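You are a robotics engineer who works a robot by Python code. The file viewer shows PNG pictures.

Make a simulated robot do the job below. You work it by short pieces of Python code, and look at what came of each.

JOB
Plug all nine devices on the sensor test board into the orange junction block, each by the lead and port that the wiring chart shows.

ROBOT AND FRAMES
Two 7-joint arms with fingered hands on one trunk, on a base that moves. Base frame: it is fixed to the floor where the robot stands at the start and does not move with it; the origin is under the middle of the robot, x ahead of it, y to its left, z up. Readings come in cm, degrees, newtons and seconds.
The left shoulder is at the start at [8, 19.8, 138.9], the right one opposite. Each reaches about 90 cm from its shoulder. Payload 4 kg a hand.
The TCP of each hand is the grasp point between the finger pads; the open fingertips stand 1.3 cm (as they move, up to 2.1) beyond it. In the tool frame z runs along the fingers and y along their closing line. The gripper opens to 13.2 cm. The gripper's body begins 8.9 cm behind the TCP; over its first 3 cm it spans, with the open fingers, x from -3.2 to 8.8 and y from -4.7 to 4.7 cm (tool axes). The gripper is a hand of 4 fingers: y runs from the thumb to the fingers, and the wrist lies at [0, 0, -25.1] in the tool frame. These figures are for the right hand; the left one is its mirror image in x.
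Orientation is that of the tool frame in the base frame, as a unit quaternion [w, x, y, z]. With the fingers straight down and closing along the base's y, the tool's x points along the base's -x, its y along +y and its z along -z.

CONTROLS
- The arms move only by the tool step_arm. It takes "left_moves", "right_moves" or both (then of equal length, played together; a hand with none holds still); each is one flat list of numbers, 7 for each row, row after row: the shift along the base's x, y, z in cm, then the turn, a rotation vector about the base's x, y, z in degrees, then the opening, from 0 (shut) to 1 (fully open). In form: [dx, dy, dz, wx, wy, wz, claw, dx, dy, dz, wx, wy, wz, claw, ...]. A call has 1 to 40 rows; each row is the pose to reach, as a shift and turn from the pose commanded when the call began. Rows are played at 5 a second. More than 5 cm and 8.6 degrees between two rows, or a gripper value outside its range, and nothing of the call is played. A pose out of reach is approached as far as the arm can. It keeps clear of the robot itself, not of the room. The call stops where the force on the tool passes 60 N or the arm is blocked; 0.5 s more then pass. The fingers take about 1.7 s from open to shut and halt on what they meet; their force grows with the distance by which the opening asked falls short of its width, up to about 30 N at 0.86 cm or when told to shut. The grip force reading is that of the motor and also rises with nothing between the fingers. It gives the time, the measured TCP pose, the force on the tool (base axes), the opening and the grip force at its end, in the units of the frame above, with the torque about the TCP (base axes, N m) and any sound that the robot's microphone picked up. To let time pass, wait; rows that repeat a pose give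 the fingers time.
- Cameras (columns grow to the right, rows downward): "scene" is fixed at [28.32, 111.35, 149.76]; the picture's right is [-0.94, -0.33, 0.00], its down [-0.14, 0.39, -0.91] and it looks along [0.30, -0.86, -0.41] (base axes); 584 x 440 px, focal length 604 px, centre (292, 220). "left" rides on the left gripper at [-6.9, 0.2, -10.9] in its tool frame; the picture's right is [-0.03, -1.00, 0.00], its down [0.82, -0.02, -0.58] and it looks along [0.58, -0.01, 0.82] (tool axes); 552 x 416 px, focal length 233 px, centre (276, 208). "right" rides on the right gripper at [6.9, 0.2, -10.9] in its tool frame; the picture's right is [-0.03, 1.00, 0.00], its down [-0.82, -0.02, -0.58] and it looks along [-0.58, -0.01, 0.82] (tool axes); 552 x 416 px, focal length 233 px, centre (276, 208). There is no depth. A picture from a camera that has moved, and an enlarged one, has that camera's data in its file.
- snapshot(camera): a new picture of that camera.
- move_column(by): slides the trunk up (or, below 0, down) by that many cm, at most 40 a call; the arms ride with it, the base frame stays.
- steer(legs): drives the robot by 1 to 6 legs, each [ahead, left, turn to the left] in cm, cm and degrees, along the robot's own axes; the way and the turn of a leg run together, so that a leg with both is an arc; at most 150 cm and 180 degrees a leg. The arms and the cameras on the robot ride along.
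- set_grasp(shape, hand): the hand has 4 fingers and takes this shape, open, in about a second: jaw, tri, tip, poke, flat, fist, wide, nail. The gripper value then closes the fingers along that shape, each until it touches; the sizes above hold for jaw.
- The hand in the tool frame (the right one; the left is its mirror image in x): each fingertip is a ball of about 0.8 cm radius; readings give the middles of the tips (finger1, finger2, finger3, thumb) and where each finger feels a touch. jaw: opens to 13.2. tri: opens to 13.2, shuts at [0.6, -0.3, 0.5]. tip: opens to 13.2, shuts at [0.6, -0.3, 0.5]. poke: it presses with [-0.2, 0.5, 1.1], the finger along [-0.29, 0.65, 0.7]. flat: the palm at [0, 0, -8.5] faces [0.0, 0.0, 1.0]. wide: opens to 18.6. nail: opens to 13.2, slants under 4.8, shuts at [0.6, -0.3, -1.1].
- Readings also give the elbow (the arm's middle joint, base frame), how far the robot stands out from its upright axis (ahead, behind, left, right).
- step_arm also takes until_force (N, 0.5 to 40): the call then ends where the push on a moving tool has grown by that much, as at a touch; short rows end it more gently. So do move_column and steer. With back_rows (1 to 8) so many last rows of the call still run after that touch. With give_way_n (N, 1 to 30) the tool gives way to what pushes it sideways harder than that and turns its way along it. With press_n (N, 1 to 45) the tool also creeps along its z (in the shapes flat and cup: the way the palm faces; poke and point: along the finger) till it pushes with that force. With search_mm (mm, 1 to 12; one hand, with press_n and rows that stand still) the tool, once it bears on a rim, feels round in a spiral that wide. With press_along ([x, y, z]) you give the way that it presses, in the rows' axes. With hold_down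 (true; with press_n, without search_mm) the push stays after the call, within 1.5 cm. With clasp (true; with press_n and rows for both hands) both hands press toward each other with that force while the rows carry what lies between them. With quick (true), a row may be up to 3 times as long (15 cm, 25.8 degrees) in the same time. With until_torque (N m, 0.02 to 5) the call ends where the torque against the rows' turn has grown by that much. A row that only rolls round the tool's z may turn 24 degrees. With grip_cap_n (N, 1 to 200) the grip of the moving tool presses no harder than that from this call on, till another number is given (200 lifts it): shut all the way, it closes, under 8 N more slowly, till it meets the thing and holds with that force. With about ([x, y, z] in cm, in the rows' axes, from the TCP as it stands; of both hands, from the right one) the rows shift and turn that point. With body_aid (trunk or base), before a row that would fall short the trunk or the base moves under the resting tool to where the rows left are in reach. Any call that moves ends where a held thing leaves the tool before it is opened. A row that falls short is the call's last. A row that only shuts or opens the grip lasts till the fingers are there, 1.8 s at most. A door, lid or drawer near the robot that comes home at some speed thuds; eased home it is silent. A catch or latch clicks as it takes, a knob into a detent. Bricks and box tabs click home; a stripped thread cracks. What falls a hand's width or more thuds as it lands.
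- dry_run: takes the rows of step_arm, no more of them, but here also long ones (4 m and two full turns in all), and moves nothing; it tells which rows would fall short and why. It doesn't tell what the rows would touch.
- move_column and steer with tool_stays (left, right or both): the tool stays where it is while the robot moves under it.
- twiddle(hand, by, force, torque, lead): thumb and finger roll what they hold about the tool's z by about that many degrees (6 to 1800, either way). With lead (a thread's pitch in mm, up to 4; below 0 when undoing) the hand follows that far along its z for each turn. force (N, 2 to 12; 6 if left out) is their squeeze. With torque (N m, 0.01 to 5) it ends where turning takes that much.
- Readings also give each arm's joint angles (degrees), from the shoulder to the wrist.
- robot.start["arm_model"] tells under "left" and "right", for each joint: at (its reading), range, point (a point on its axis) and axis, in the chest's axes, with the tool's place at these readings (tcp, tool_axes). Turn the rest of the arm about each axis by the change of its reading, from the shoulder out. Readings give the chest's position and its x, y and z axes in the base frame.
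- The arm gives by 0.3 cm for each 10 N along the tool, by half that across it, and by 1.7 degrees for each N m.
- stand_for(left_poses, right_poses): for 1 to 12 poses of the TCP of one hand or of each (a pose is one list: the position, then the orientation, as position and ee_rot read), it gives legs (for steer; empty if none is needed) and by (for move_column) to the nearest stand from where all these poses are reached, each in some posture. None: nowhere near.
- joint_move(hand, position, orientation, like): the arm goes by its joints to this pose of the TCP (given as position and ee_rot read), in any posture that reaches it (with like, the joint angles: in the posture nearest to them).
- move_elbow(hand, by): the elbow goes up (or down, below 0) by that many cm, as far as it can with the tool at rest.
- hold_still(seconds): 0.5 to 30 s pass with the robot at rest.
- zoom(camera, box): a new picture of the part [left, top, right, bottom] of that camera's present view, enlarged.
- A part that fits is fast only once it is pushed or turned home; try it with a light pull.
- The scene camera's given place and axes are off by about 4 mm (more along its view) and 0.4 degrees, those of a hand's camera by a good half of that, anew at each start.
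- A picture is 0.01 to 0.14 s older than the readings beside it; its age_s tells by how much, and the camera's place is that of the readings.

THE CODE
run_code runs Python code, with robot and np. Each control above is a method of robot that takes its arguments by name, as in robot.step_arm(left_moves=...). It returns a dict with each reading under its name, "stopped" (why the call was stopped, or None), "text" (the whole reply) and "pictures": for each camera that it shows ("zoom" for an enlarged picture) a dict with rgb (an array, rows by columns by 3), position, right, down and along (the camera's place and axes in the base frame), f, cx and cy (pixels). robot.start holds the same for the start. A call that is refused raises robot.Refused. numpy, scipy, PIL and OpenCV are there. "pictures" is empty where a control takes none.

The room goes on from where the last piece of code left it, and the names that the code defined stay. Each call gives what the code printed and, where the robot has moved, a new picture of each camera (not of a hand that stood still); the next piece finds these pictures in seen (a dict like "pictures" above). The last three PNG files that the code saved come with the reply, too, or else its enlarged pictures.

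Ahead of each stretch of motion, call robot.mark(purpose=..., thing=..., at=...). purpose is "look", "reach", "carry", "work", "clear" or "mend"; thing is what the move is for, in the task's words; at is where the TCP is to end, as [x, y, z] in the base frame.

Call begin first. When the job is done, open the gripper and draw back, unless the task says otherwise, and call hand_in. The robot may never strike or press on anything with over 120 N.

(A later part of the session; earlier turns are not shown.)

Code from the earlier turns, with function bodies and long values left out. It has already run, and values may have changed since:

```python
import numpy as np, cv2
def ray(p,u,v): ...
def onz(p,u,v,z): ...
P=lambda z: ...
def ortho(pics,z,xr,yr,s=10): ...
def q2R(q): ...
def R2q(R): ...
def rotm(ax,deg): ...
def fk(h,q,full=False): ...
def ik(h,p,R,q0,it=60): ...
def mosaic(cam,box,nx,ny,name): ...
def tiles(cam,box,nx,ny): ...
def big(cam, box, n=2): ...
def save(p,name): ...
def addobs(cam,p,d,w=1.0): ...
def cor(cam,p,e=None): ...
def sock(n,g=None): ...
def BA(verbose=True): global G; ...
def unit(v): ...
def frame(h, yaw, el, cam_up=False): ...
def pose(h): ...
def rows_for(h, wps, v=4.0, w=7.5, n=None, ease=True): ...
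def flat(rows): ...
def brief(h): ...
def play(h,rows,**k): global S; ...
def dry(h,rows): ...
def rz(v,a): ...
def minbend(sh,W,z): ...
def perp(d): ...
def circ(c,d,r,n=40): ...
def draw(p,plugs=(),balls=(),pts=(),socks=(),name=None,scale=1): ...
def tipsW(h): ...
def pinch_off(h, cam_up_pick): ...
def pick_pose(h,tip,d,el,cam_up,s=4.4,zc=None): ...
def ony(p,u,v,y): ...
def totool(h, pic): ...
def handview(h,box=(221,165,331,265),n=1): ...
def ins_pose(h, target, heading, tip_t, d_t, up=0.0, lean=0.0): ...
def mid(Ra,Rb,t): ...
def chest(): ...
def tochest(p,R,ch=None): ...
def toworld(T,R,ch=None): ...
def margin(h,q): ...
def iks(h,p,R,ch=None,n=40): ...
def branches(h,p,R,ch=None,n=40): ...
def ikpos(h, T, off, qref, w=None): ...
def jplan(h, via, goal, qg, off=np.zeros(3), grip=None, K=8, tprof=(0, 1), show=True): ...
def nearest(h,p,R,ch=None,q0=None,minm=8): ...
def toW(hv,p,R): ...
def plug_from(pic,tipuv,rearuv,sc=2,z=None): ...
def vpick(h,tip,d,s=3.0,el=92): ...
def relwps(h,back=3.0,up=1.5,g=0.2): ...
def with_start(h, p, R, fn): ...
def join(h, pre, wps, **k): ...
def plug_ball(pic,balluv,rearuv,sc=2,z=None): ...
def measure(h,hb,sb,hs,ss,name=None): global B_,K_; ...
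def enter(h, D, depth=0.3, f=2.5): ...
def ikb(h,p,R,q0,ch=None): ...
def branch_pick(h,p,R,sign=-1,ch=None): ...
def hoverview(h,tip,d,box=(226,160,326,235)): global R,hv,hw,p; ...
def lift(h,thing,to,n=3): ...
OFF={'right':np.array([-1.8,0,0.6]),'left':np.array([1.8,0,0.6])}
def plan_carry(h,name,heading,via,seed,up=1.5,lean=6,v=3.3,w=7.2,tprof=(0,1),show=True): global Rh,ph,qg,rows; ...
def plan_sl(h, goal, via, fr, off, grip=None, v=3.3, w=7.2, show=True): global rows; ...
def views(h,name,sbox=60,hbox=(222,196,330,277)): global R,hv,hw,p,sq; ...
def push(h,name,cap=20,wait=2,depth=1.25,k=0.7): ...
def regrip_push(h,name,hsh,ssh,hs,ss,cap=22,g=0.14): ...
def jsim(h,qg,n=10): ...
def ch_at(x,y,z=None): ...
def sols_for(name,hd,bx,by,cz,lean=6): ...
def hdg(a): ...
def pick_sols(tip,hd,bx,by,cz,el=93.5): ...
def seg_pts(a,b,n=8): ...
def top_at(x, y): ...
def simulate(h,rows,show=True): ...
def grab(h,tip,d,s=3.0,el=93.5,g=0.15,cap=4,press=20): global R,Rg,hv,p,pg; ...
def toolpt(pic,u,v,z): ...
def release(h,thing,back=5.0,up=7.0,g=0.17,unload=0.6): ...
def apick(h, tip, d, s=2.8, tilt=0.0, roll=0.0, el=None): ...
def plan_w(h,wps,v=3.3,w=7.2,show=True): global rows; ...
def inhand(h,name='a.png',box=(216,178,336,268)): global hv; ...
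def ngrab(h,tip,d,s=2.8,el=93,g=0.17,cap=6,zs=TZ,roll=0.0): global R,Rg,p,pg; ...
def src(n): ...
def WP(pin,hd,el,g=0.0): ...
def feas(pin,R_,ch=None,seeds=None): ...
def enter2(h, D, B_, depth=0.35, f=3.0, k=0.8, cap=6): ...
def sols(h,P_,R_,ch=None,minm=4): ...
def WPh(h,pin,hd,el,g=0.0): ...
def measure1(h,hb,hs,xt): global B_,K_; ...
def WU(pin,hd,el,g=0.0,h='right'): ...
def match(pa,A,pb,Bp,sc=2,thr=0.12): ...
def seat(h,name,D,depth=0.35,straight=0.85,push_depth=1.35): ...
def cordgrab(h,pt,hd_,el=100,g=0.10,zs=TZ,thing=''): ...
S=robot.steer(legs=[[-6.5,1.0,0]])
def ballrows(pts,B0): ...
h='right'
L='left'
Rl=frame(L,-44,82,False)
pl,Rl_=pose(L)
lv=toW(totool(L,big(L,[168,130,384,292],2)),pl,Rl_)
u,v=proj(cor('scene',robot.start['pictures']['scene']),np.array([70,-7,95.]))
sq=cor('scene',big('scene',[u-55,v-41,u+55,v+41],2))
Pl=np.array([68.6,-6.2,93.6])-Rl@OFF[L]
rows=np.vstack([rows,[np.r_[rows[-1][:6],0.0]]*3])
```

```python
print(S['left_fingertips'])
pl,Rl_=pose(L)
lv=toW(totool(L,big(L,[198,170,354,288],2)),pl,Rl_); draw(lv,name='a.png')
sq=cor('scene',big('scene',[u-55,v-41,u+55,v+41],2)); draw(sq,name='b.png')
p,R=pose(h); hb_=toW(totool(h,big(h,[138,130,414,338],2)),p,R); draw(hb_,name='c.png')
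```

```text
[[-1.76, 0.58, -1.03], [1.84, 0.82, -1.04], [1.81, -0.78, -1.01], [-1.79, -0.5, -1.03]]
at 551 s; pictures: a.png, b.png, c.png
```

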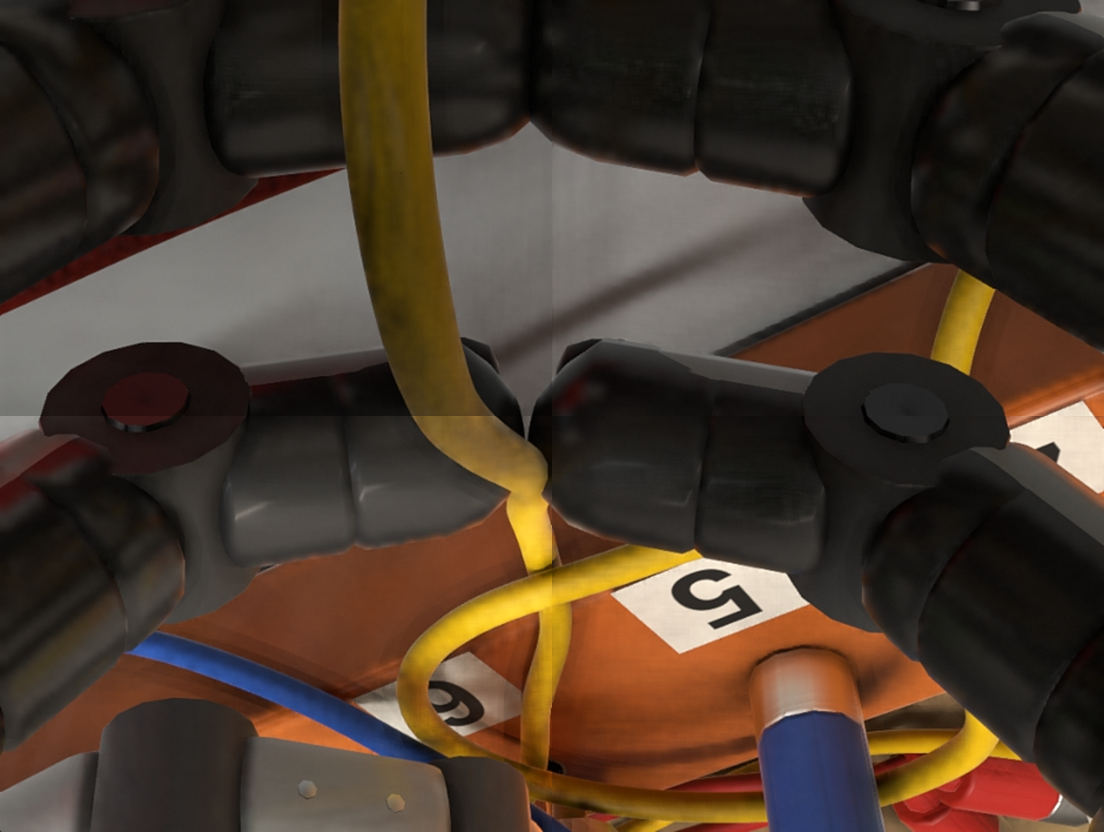

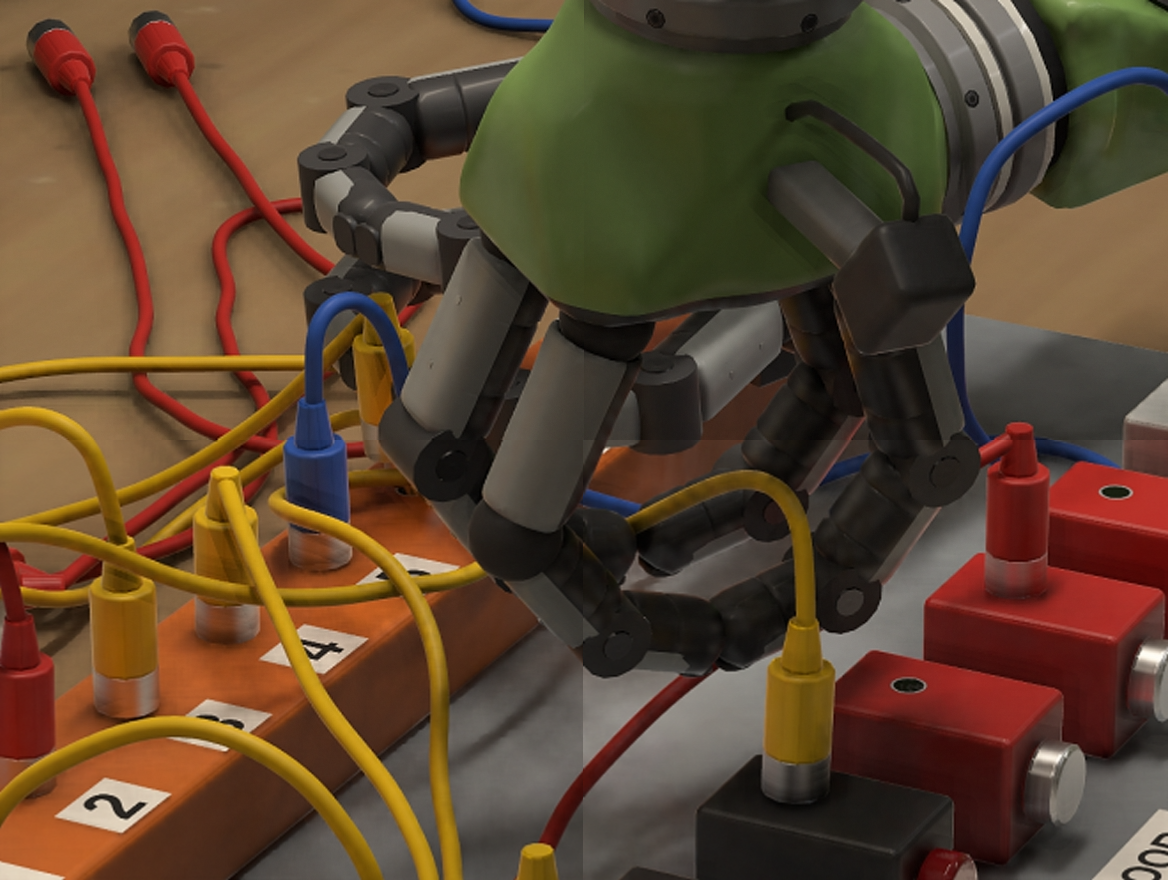

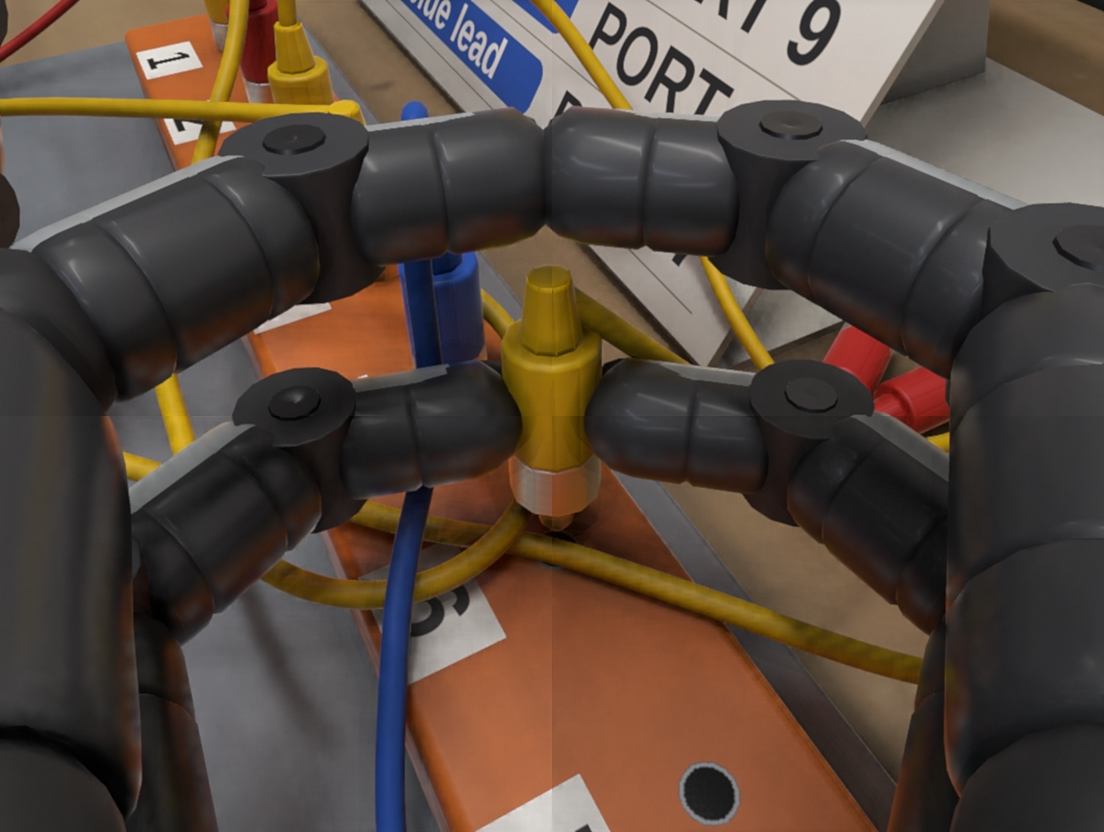

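```python
cp2=np.array([68.6,-6.2,93.6])+[-2.2,-1.4,0.7]; Rl2=frame(L,-56,82,False); Pl2=cp2-Rl2@OFF[L]
robot.mark(purpose='work',thing="COUNT EYE's yellow cord, drawn off port 6",at=list(map(float,Pl2)))
rows=rows_for(L,[(Pl2,Rl2,0.0)],v=0.7,w=3.5,ease=False); play(L,rows)
def look3():
    global lv,sq,hb_,p,R
    pl,Rl_=pose(L)
    lv=toW(totool(L,big(L,[198,170,354,288],2)),pl,Rl_); draw(lv,name='c.png')
    sq=cor('scene',big('scene',[u-55,v-41,u+55,v+41],2)); draw(sq,name='b.png')
    p,R=pose(h); hb_=toW(totool(h,big(h,[188,185,364,318],2)),p,R); draw(hb_,name='a.png')
look3()
```

```text
left t 552.6 stopped None p [65.37 -6.53 93.01] z [ 0.08 -0.11 -0.99] F [1.0, 0.6, -1.0] gap 0.0 grip 5.7 q [-16.9, -17.7, 65.6, 63.1, 53.6, -132.2, -79.2] chest [17.7, -11.9, 135.16]
    right_touch: [-, [-1.93, 0.69, -0.7], [-1.8, -0.63, -0.94], -]
    left joints allow a turn about the tool's z of: [110.0, -260.0]
    stops so far: 3
at 553 s; pictures: scene, left, c.png, b.png, a.png
```

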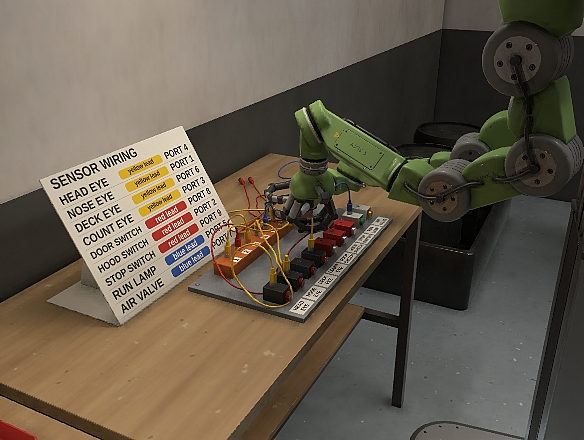

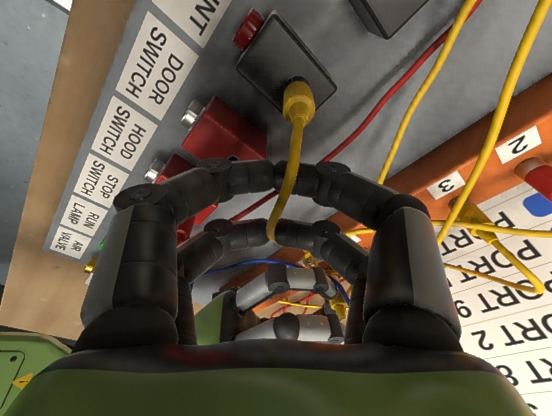

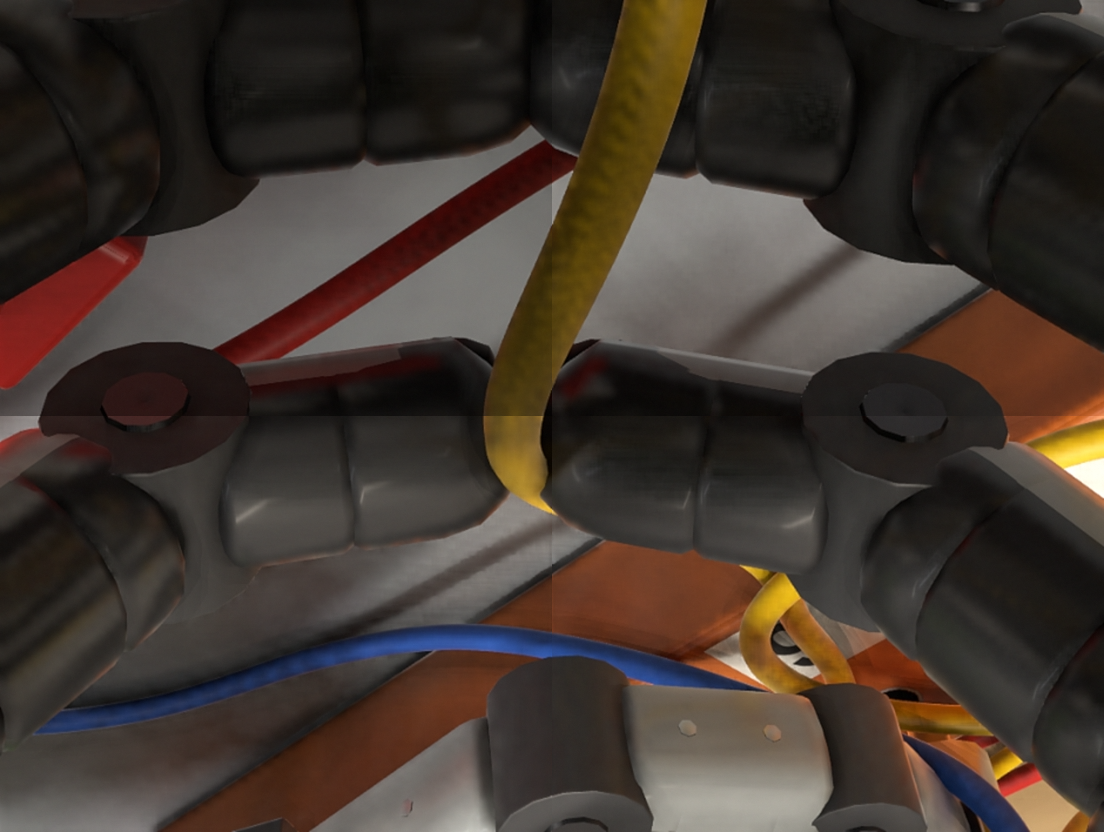

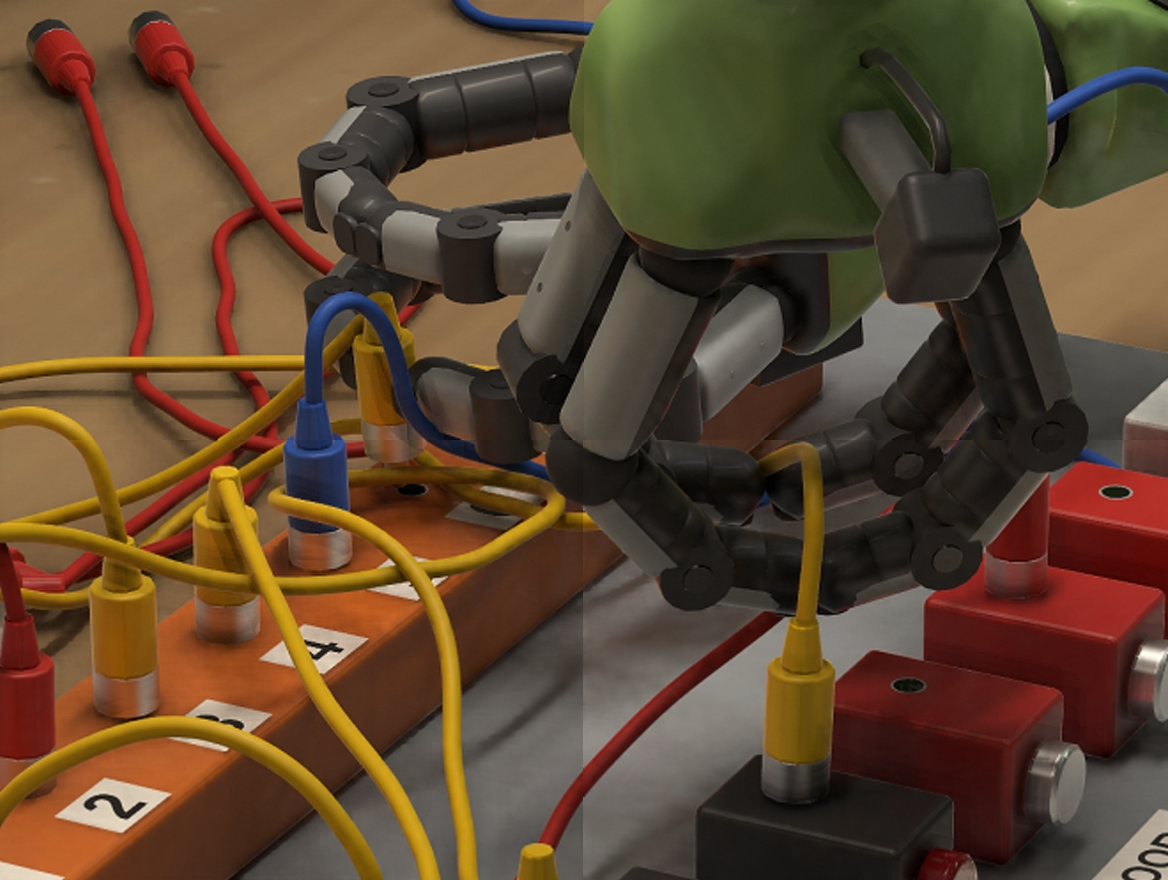

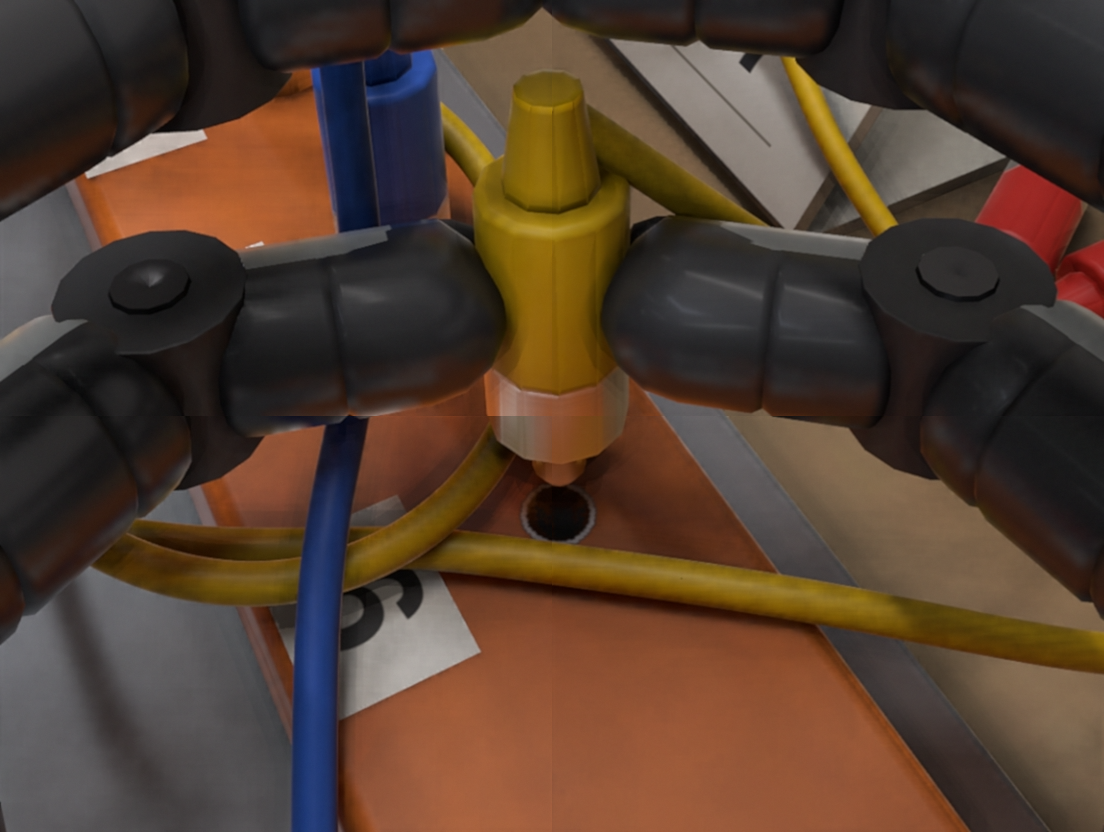

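```python
match(hb_,[(500,445),(485,470),(460,497),(420,530),(370,562)],sq,[(345,480),(400,473),(450,472),(500,478),(550,490)],sc=1,thr=0.12)
match(hb_,[(470,552),(555,567),(650,580),(760,597)],sq,[(400,445),(420,460),(450,482),(500,503),(560,518)],sc=1,thr=0.12)
views(h,[k for k in ('6','p6','port6',6) if True][3] if False else 6,hbox=(218,205,334,292)) if False else None
```

```text
(500, 445) [[76.3, -12.9, 90.9]]
(485, 470) [[76.0, -13.0, 90.9]]
(460, 497) [[75.6, -13.1, 90.9]]
(420, 530) [[75.1, -13.2, 90.9]]
(370, 562) [[74.6, -13.3, 90.9]]
(470, 552) [[75.6, -13.5, 90.6], [75.5, -13.5, 90.5], [75.5, -13.5, 90.5]]
(555, 567) [[76.1, -14.1, 90.5], [76.1, -14.1, 90.5], [76.1, -14.1, 90.4]]
(650, 580) [[76.8, -14.7, 90.5], [76.8, -14.7, 90.5], [76.8, -14.7, 90.5]]
(760, 597) [[77.5, -15.4, 90.3], [77.5, -15.4, 90.3], [77.5, -15.4, 90.3]]
at 553 s; pictures: none, as the robot has not moved
```

```python
hvv=totool(h,hb_) if False else None
o,dv=ray(hb_,558,463); ot=R.T@(o-p); dt=R.T@dv; bt=ot+dt*(-4.25-ot[0])/dt[0]; B0=p+R@bt; K6=onz(hb_,558,513,90.22); print(bt,B0,K6)
cp3=cp2+[-0.7,-0.7,0.1]; Pl3=cp3-Rl2@OFF[L]
play(L,rows_for(L,[(Pl3,Rl2,0.0)],v=0.5,ease=False))
robot.mark(purpose='work',thing='yellow plug for port 6: nudge the cord beside the port aside',at=list(map(float,p+K6-B0+[0,0,0.4])))
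z0=B0[2]
pts=[(B0[0]-0.2,B0[1]+0.3,z0),(K6[0]+0.0,K6[1]+0.95,z0),(K6[0]-0.1,K6[1]+1.4,z0),(K6[0]-0.15,K6[1]+1.75,z0),(K6[0]-0.15,K6[1]+1.75,z0),(K6[0]-0.1,K6[1]+1.2,z0),(K6[0],K6[1]+0.6,z0),(K6[0],K6[1]+0.1,z0)]
play(h,ballrows(pts,B0)); look3()
```

```text
[-4.25  0.02 -0.67] [ 76.78 -13.14  90.5 ] [ 76.54 -13.46  90.22]
left t 553.5 stopped None p [64.77 -6.91 93.21] z [ 0.07 -0.11 -0.99] F [0.2, 0.6, 0.6] gap 0.0 grip 5.6 q [-17.6, -18.7, 66.2, 63.6, 53.7, -132.4, -78.3] chest [17.69, -11.89, 135.16]
    right_touch: [-, [-1.91, 0.76, -0.84], [-1.83, -0.53, -0.89], -]
    left joints allow a turn about the tool's z of: [120.0, -260.0]
    stops so far: 3
right t 555.6 stopped None p [ 77.1  -12.5   94.89] z [ 0.57  0.81 -0.1 ] F [0.4, 0.5, -0.5] gap 0.01 grip 5.5 q [2.0, -12.9, 42.3, 51.6, 107.0, -66.4, 11.2] chest [17.7, -11.9, 135.16]
    right_touch: [-, [-1.88, 0.69, -0.81], [-1.79, -0.57, -0.86], -]
    right joints allow a turn about the tool's z of: [180.0, -190.0]
    stops so far: 3
at 556 s; pictures: scene, left, c.png, b.png, a.png
```

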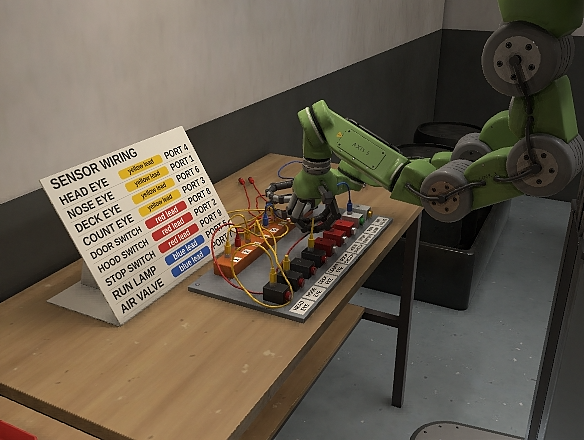

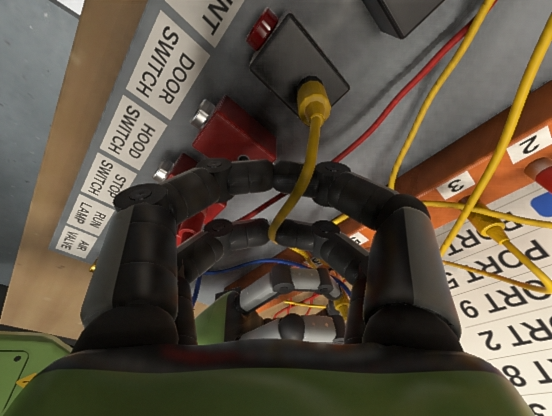

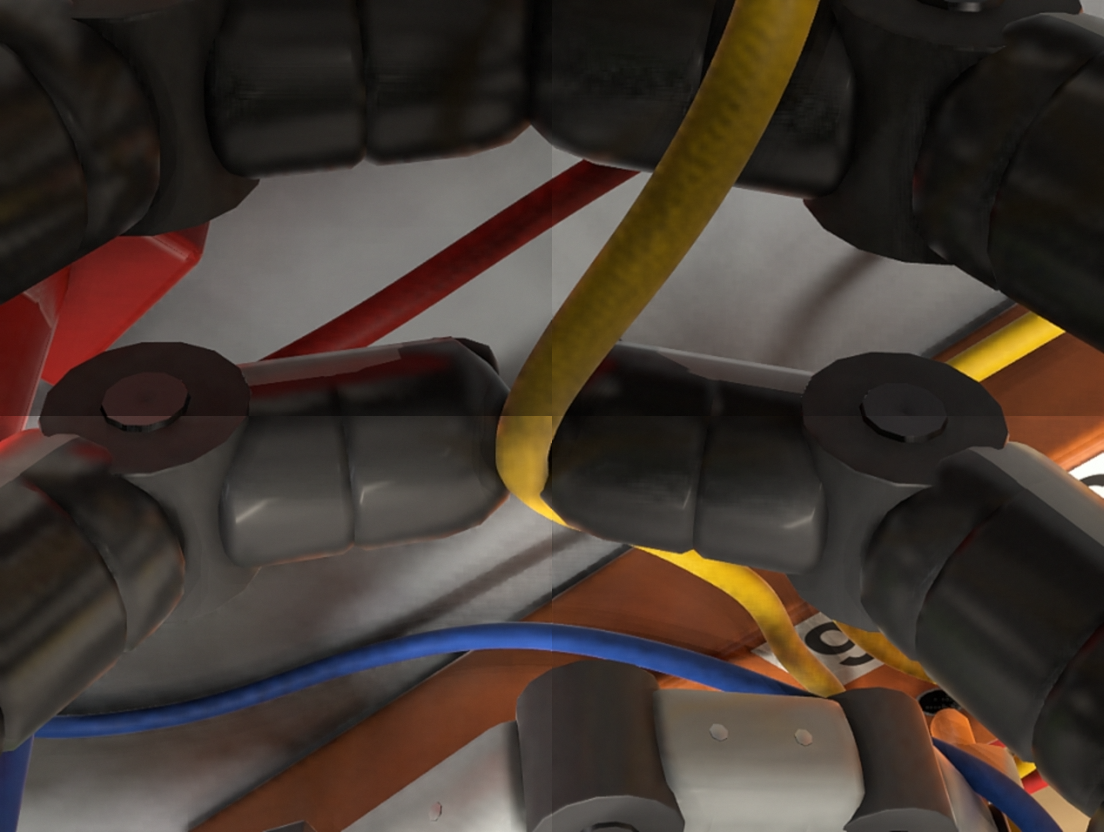

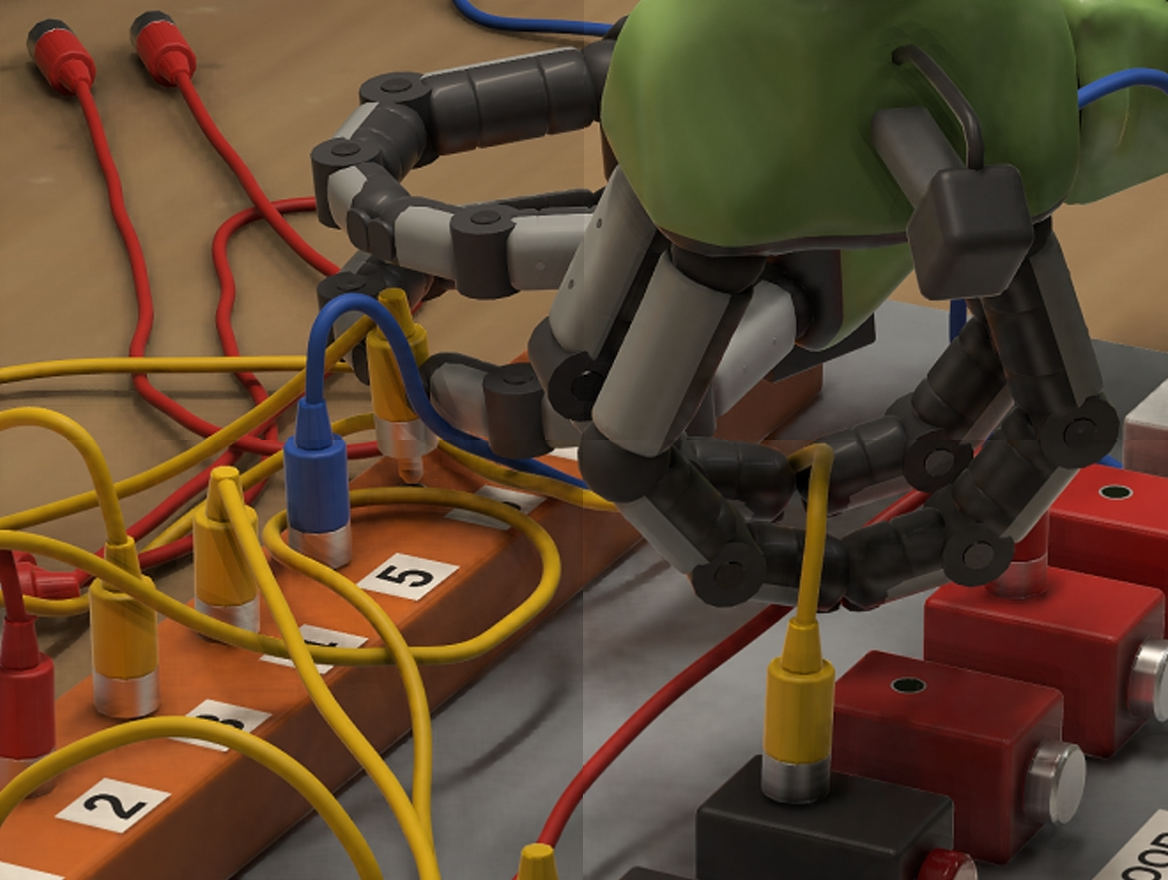

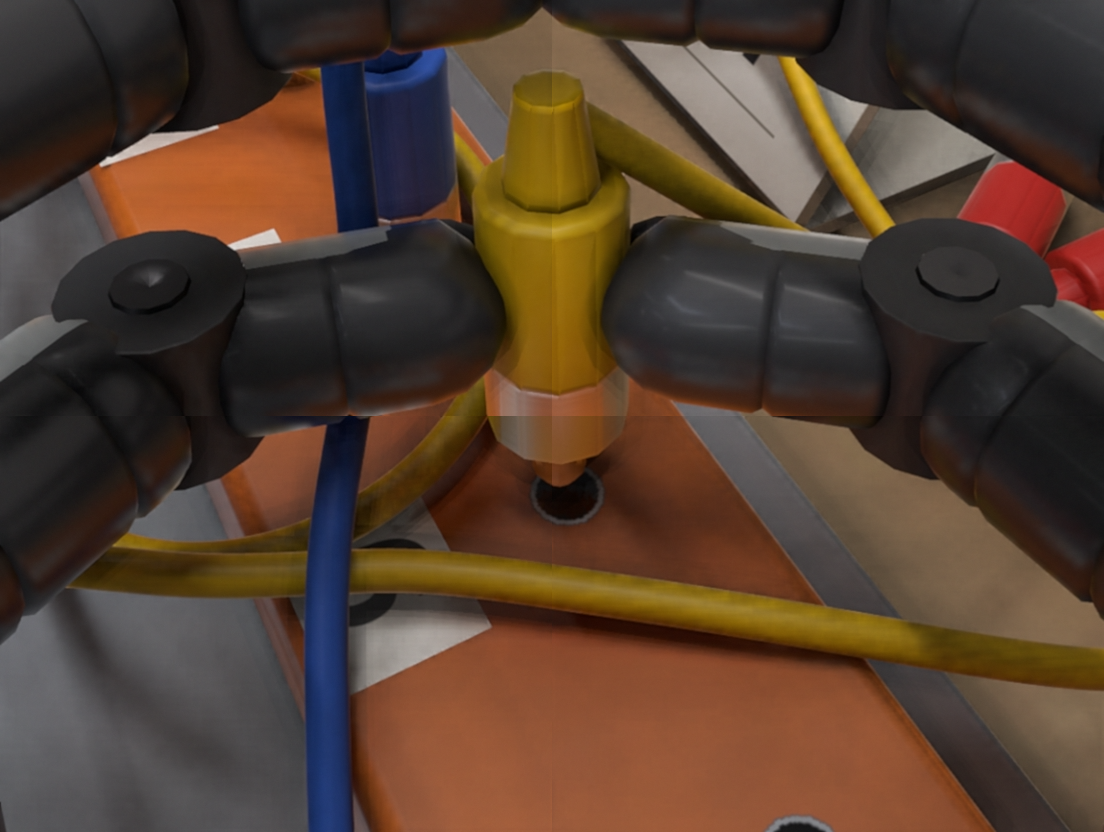

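```python
views(h,6,sbox=40,hbox=(218,205,334,292))
```

```text
at 556 s; pictures: a.png, b.png
```

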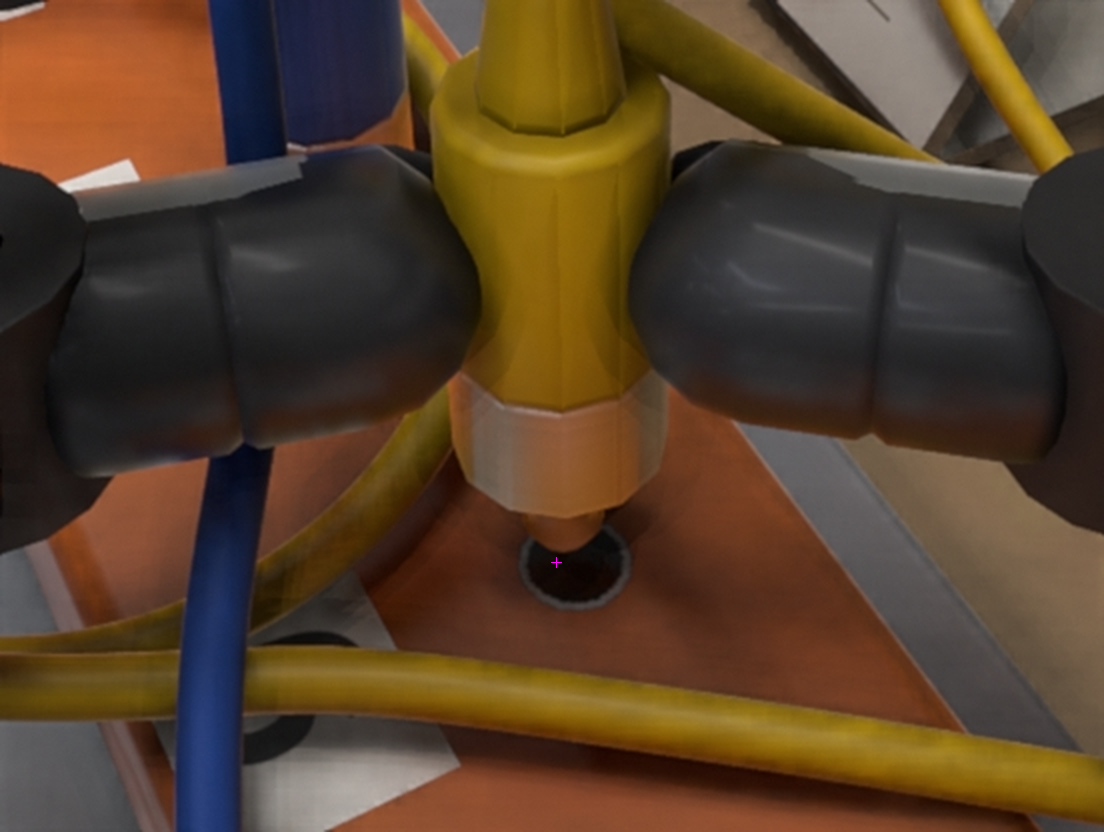

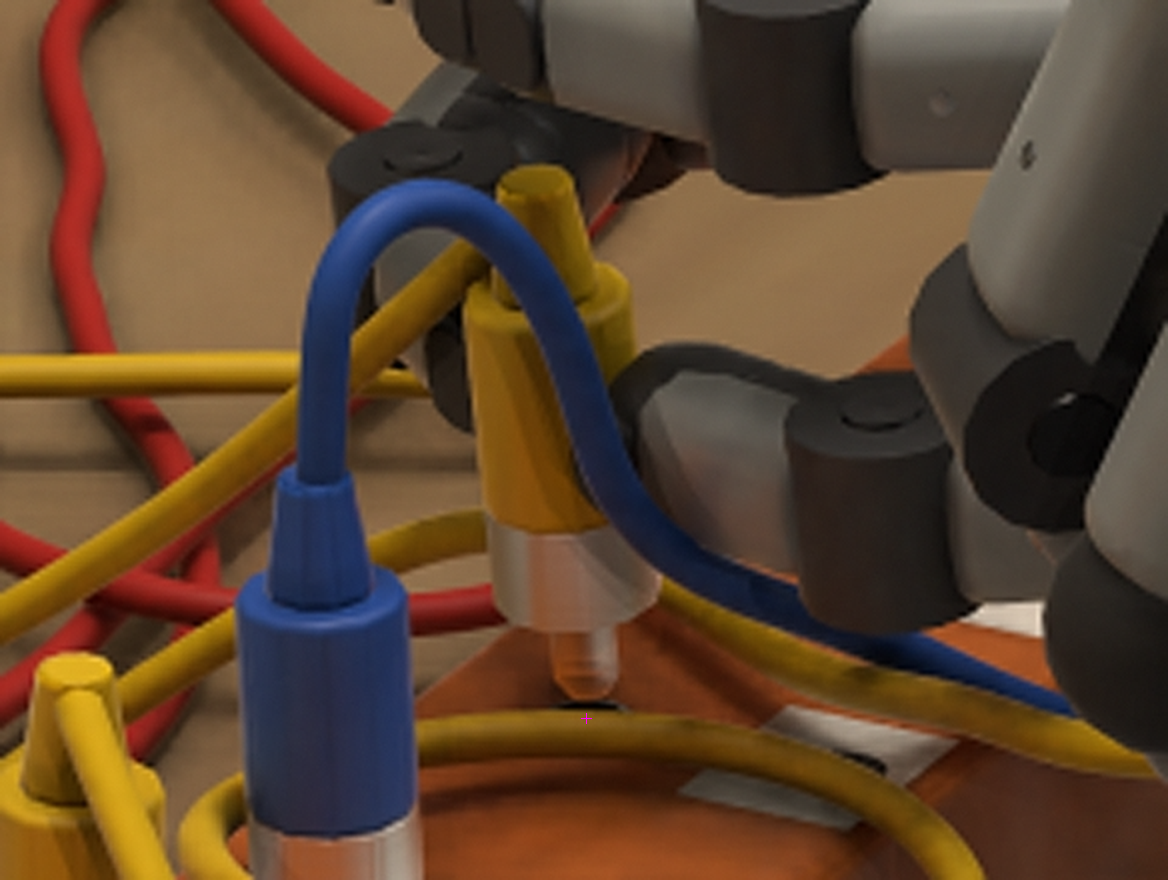

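```python
D=measure(h,(565,515),(585,668),(575,566),(590,719))
fw=unit([R[0,2],R[1,2],0])
robot.mark(purpose='work',thing='yellow plug into port 6',at=list(map(float,p+D+[0,0,-1.0])))
dz=D[2]+0.27
rw=[[D[0],D[1],min(0,dz+0.12)],[D[0],D[1],dz-0.1],[D[0],D[1],dz-0.3]]+[[D[0]-fw[0]*b,D[1]-fw[1]*b,dz-z] for b,z in ((0.08,0.45),(0.16,0.6),(0.2,0.75),(0.2,0.9))]
p0=p.copy(); play(h,[r_+[0,0,0,0] for r_ in rw],until_force=3.0); print(pose(h)[0]-p0,dz)
views(h,6,sbox=40,hbox=(218,205,334,292))
```

```text
ball [ 76.48 -13.4   90.68] [0.04, 0.04] tool [-4.3   0.02 -0.66] socket [ 76.49 -13.49  90.19] [0.05, 0.05] diff [ 0.   -0.09 -0.49]
right t 557.0 stopped stopped in row 5 (right hand): the force on the tool changed by as much as was asked; the commanded pose now lies on the row's line, as far along as the tool got p [ 77.11 -12.54  94.4 ] z [ 0.57  0.82 -0.1 ] F [-0.6, -0.4, -0.5] gap 0.01 grip 6.1 q [2.2, -12.3, 41.6, 51.0, 107.5, -66.6, 10.4] chest [17.72, -11.89, 135.15]
    right_touch: [-, [-1.92, 0.58, -0.79], [-1.95, -0.62, -0.75], -]
    right joints allow a turn about the tool's z of: [180.0, -190.0]
    stops so far: 3
    stopped in row 5 (right hand): the force on the tool changed by as much as was asked; the commanded pose now lies on the row's line, as far along as the tool got
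[ 0.01 -0.04 -0.49] -0.2212334844253223
at 557 s; pictures: scene, right, a.png, b.png
```

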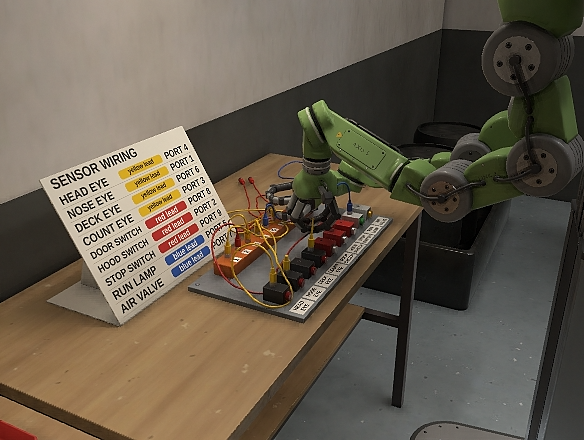

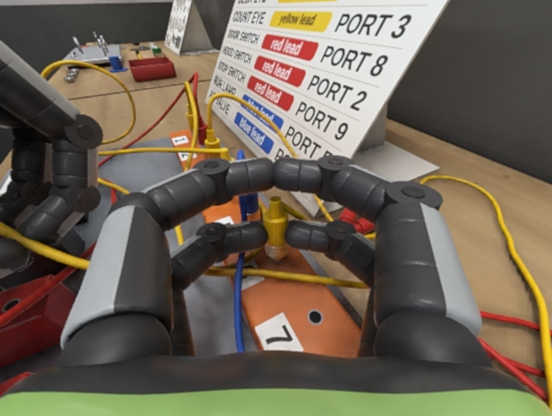

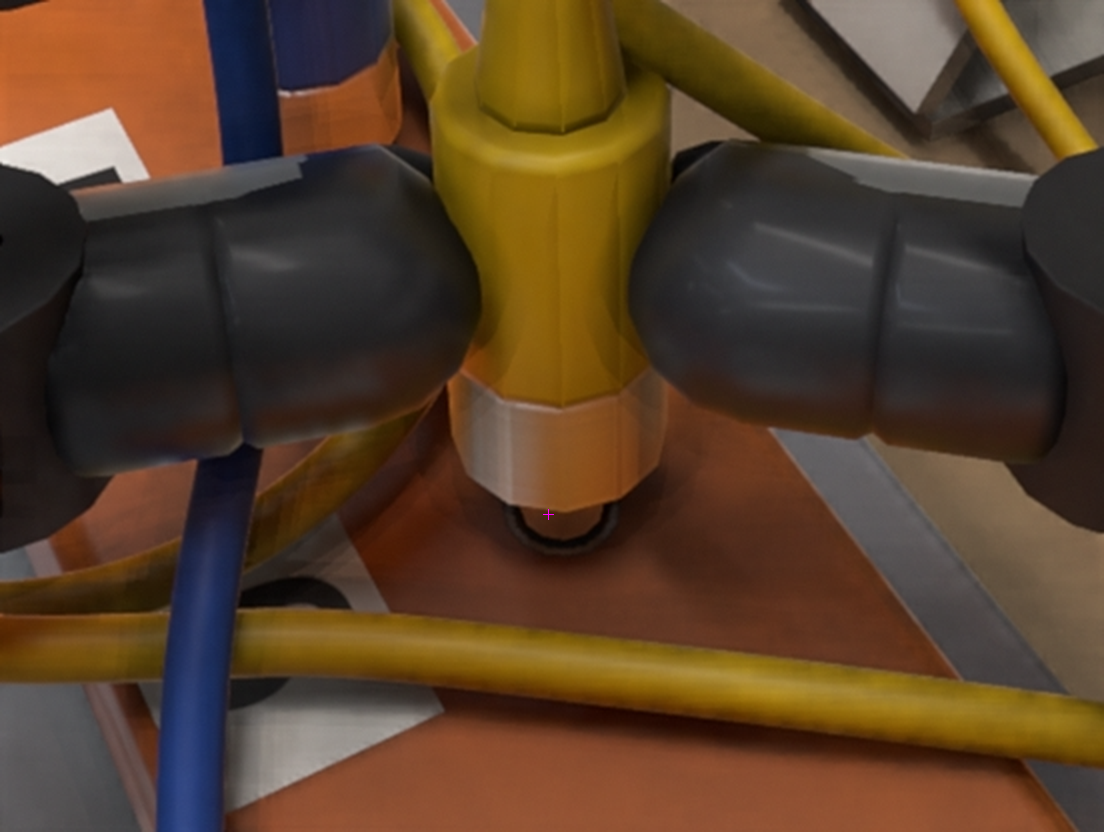

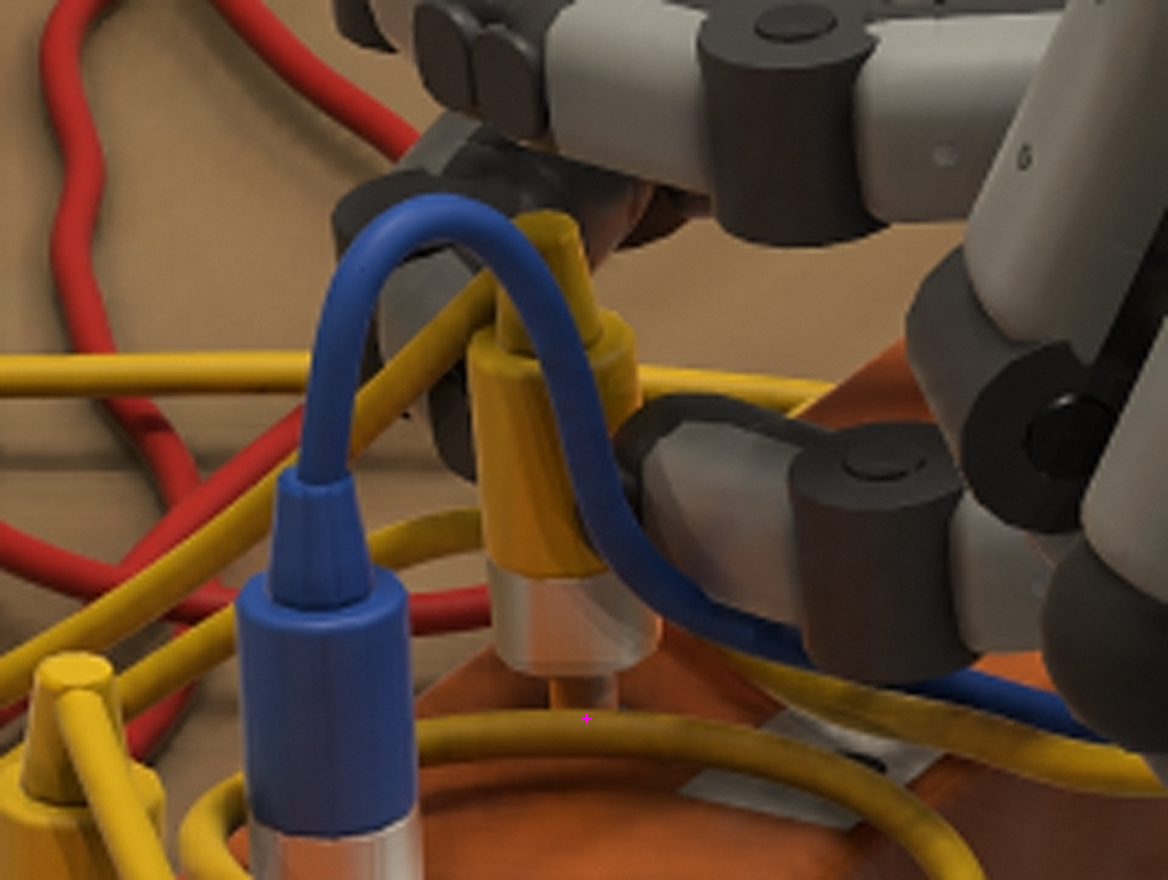

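```python
p0,_=pose(h)
rw=[[-fw[0]*0.1,-fw[1]*0.1,0],[-fw[0]*0.2,-fw[1]*0.2,-0.05]]+[[-fw[0]*0.22,-fw[1]*0.22,-z] for z in (0.2,0.4,0.6,0.8,1.0,1.2,1.4)]
play(h,[r_+[0,0,0,0] for r_ in rw],until_force=14,grip_cap_n=20); print(pose(h)[0]-p0,S[h+'_fingertips'])
views(h,6,sbox=40,hbox=(218,205,334,292))
```

```text
right t 559.3 stopped None p [ 77.04 -12.78  93.51] z [ 0.57  0.82 -0.1 ] F [0.4, 2.2, 9.9] gap 0.01 grip 20.0 q [2.5, -10.7, 39.5, 49.6, 109.1, -66.9, 8.1] chest [17.48, -11.94, 135.11]
    right_touch: [-, [-2.02, 0.62, -0.71], [-2.15, -0.67, -0.77], -]
    right joints allow a turn about the tool's z of: [180.0, -180.0]
    heard: snap
    stops so far: 3
[-0.07 -0.24 -0.89] [[1.81, 0.46, -0.97], [-1.84, 1.15, -1.23], [-1.81, -1.16, -1.25], [1.9, -0.46, -1.05]]
at 559 s; pictures: scene, right, a.png, b.png
```

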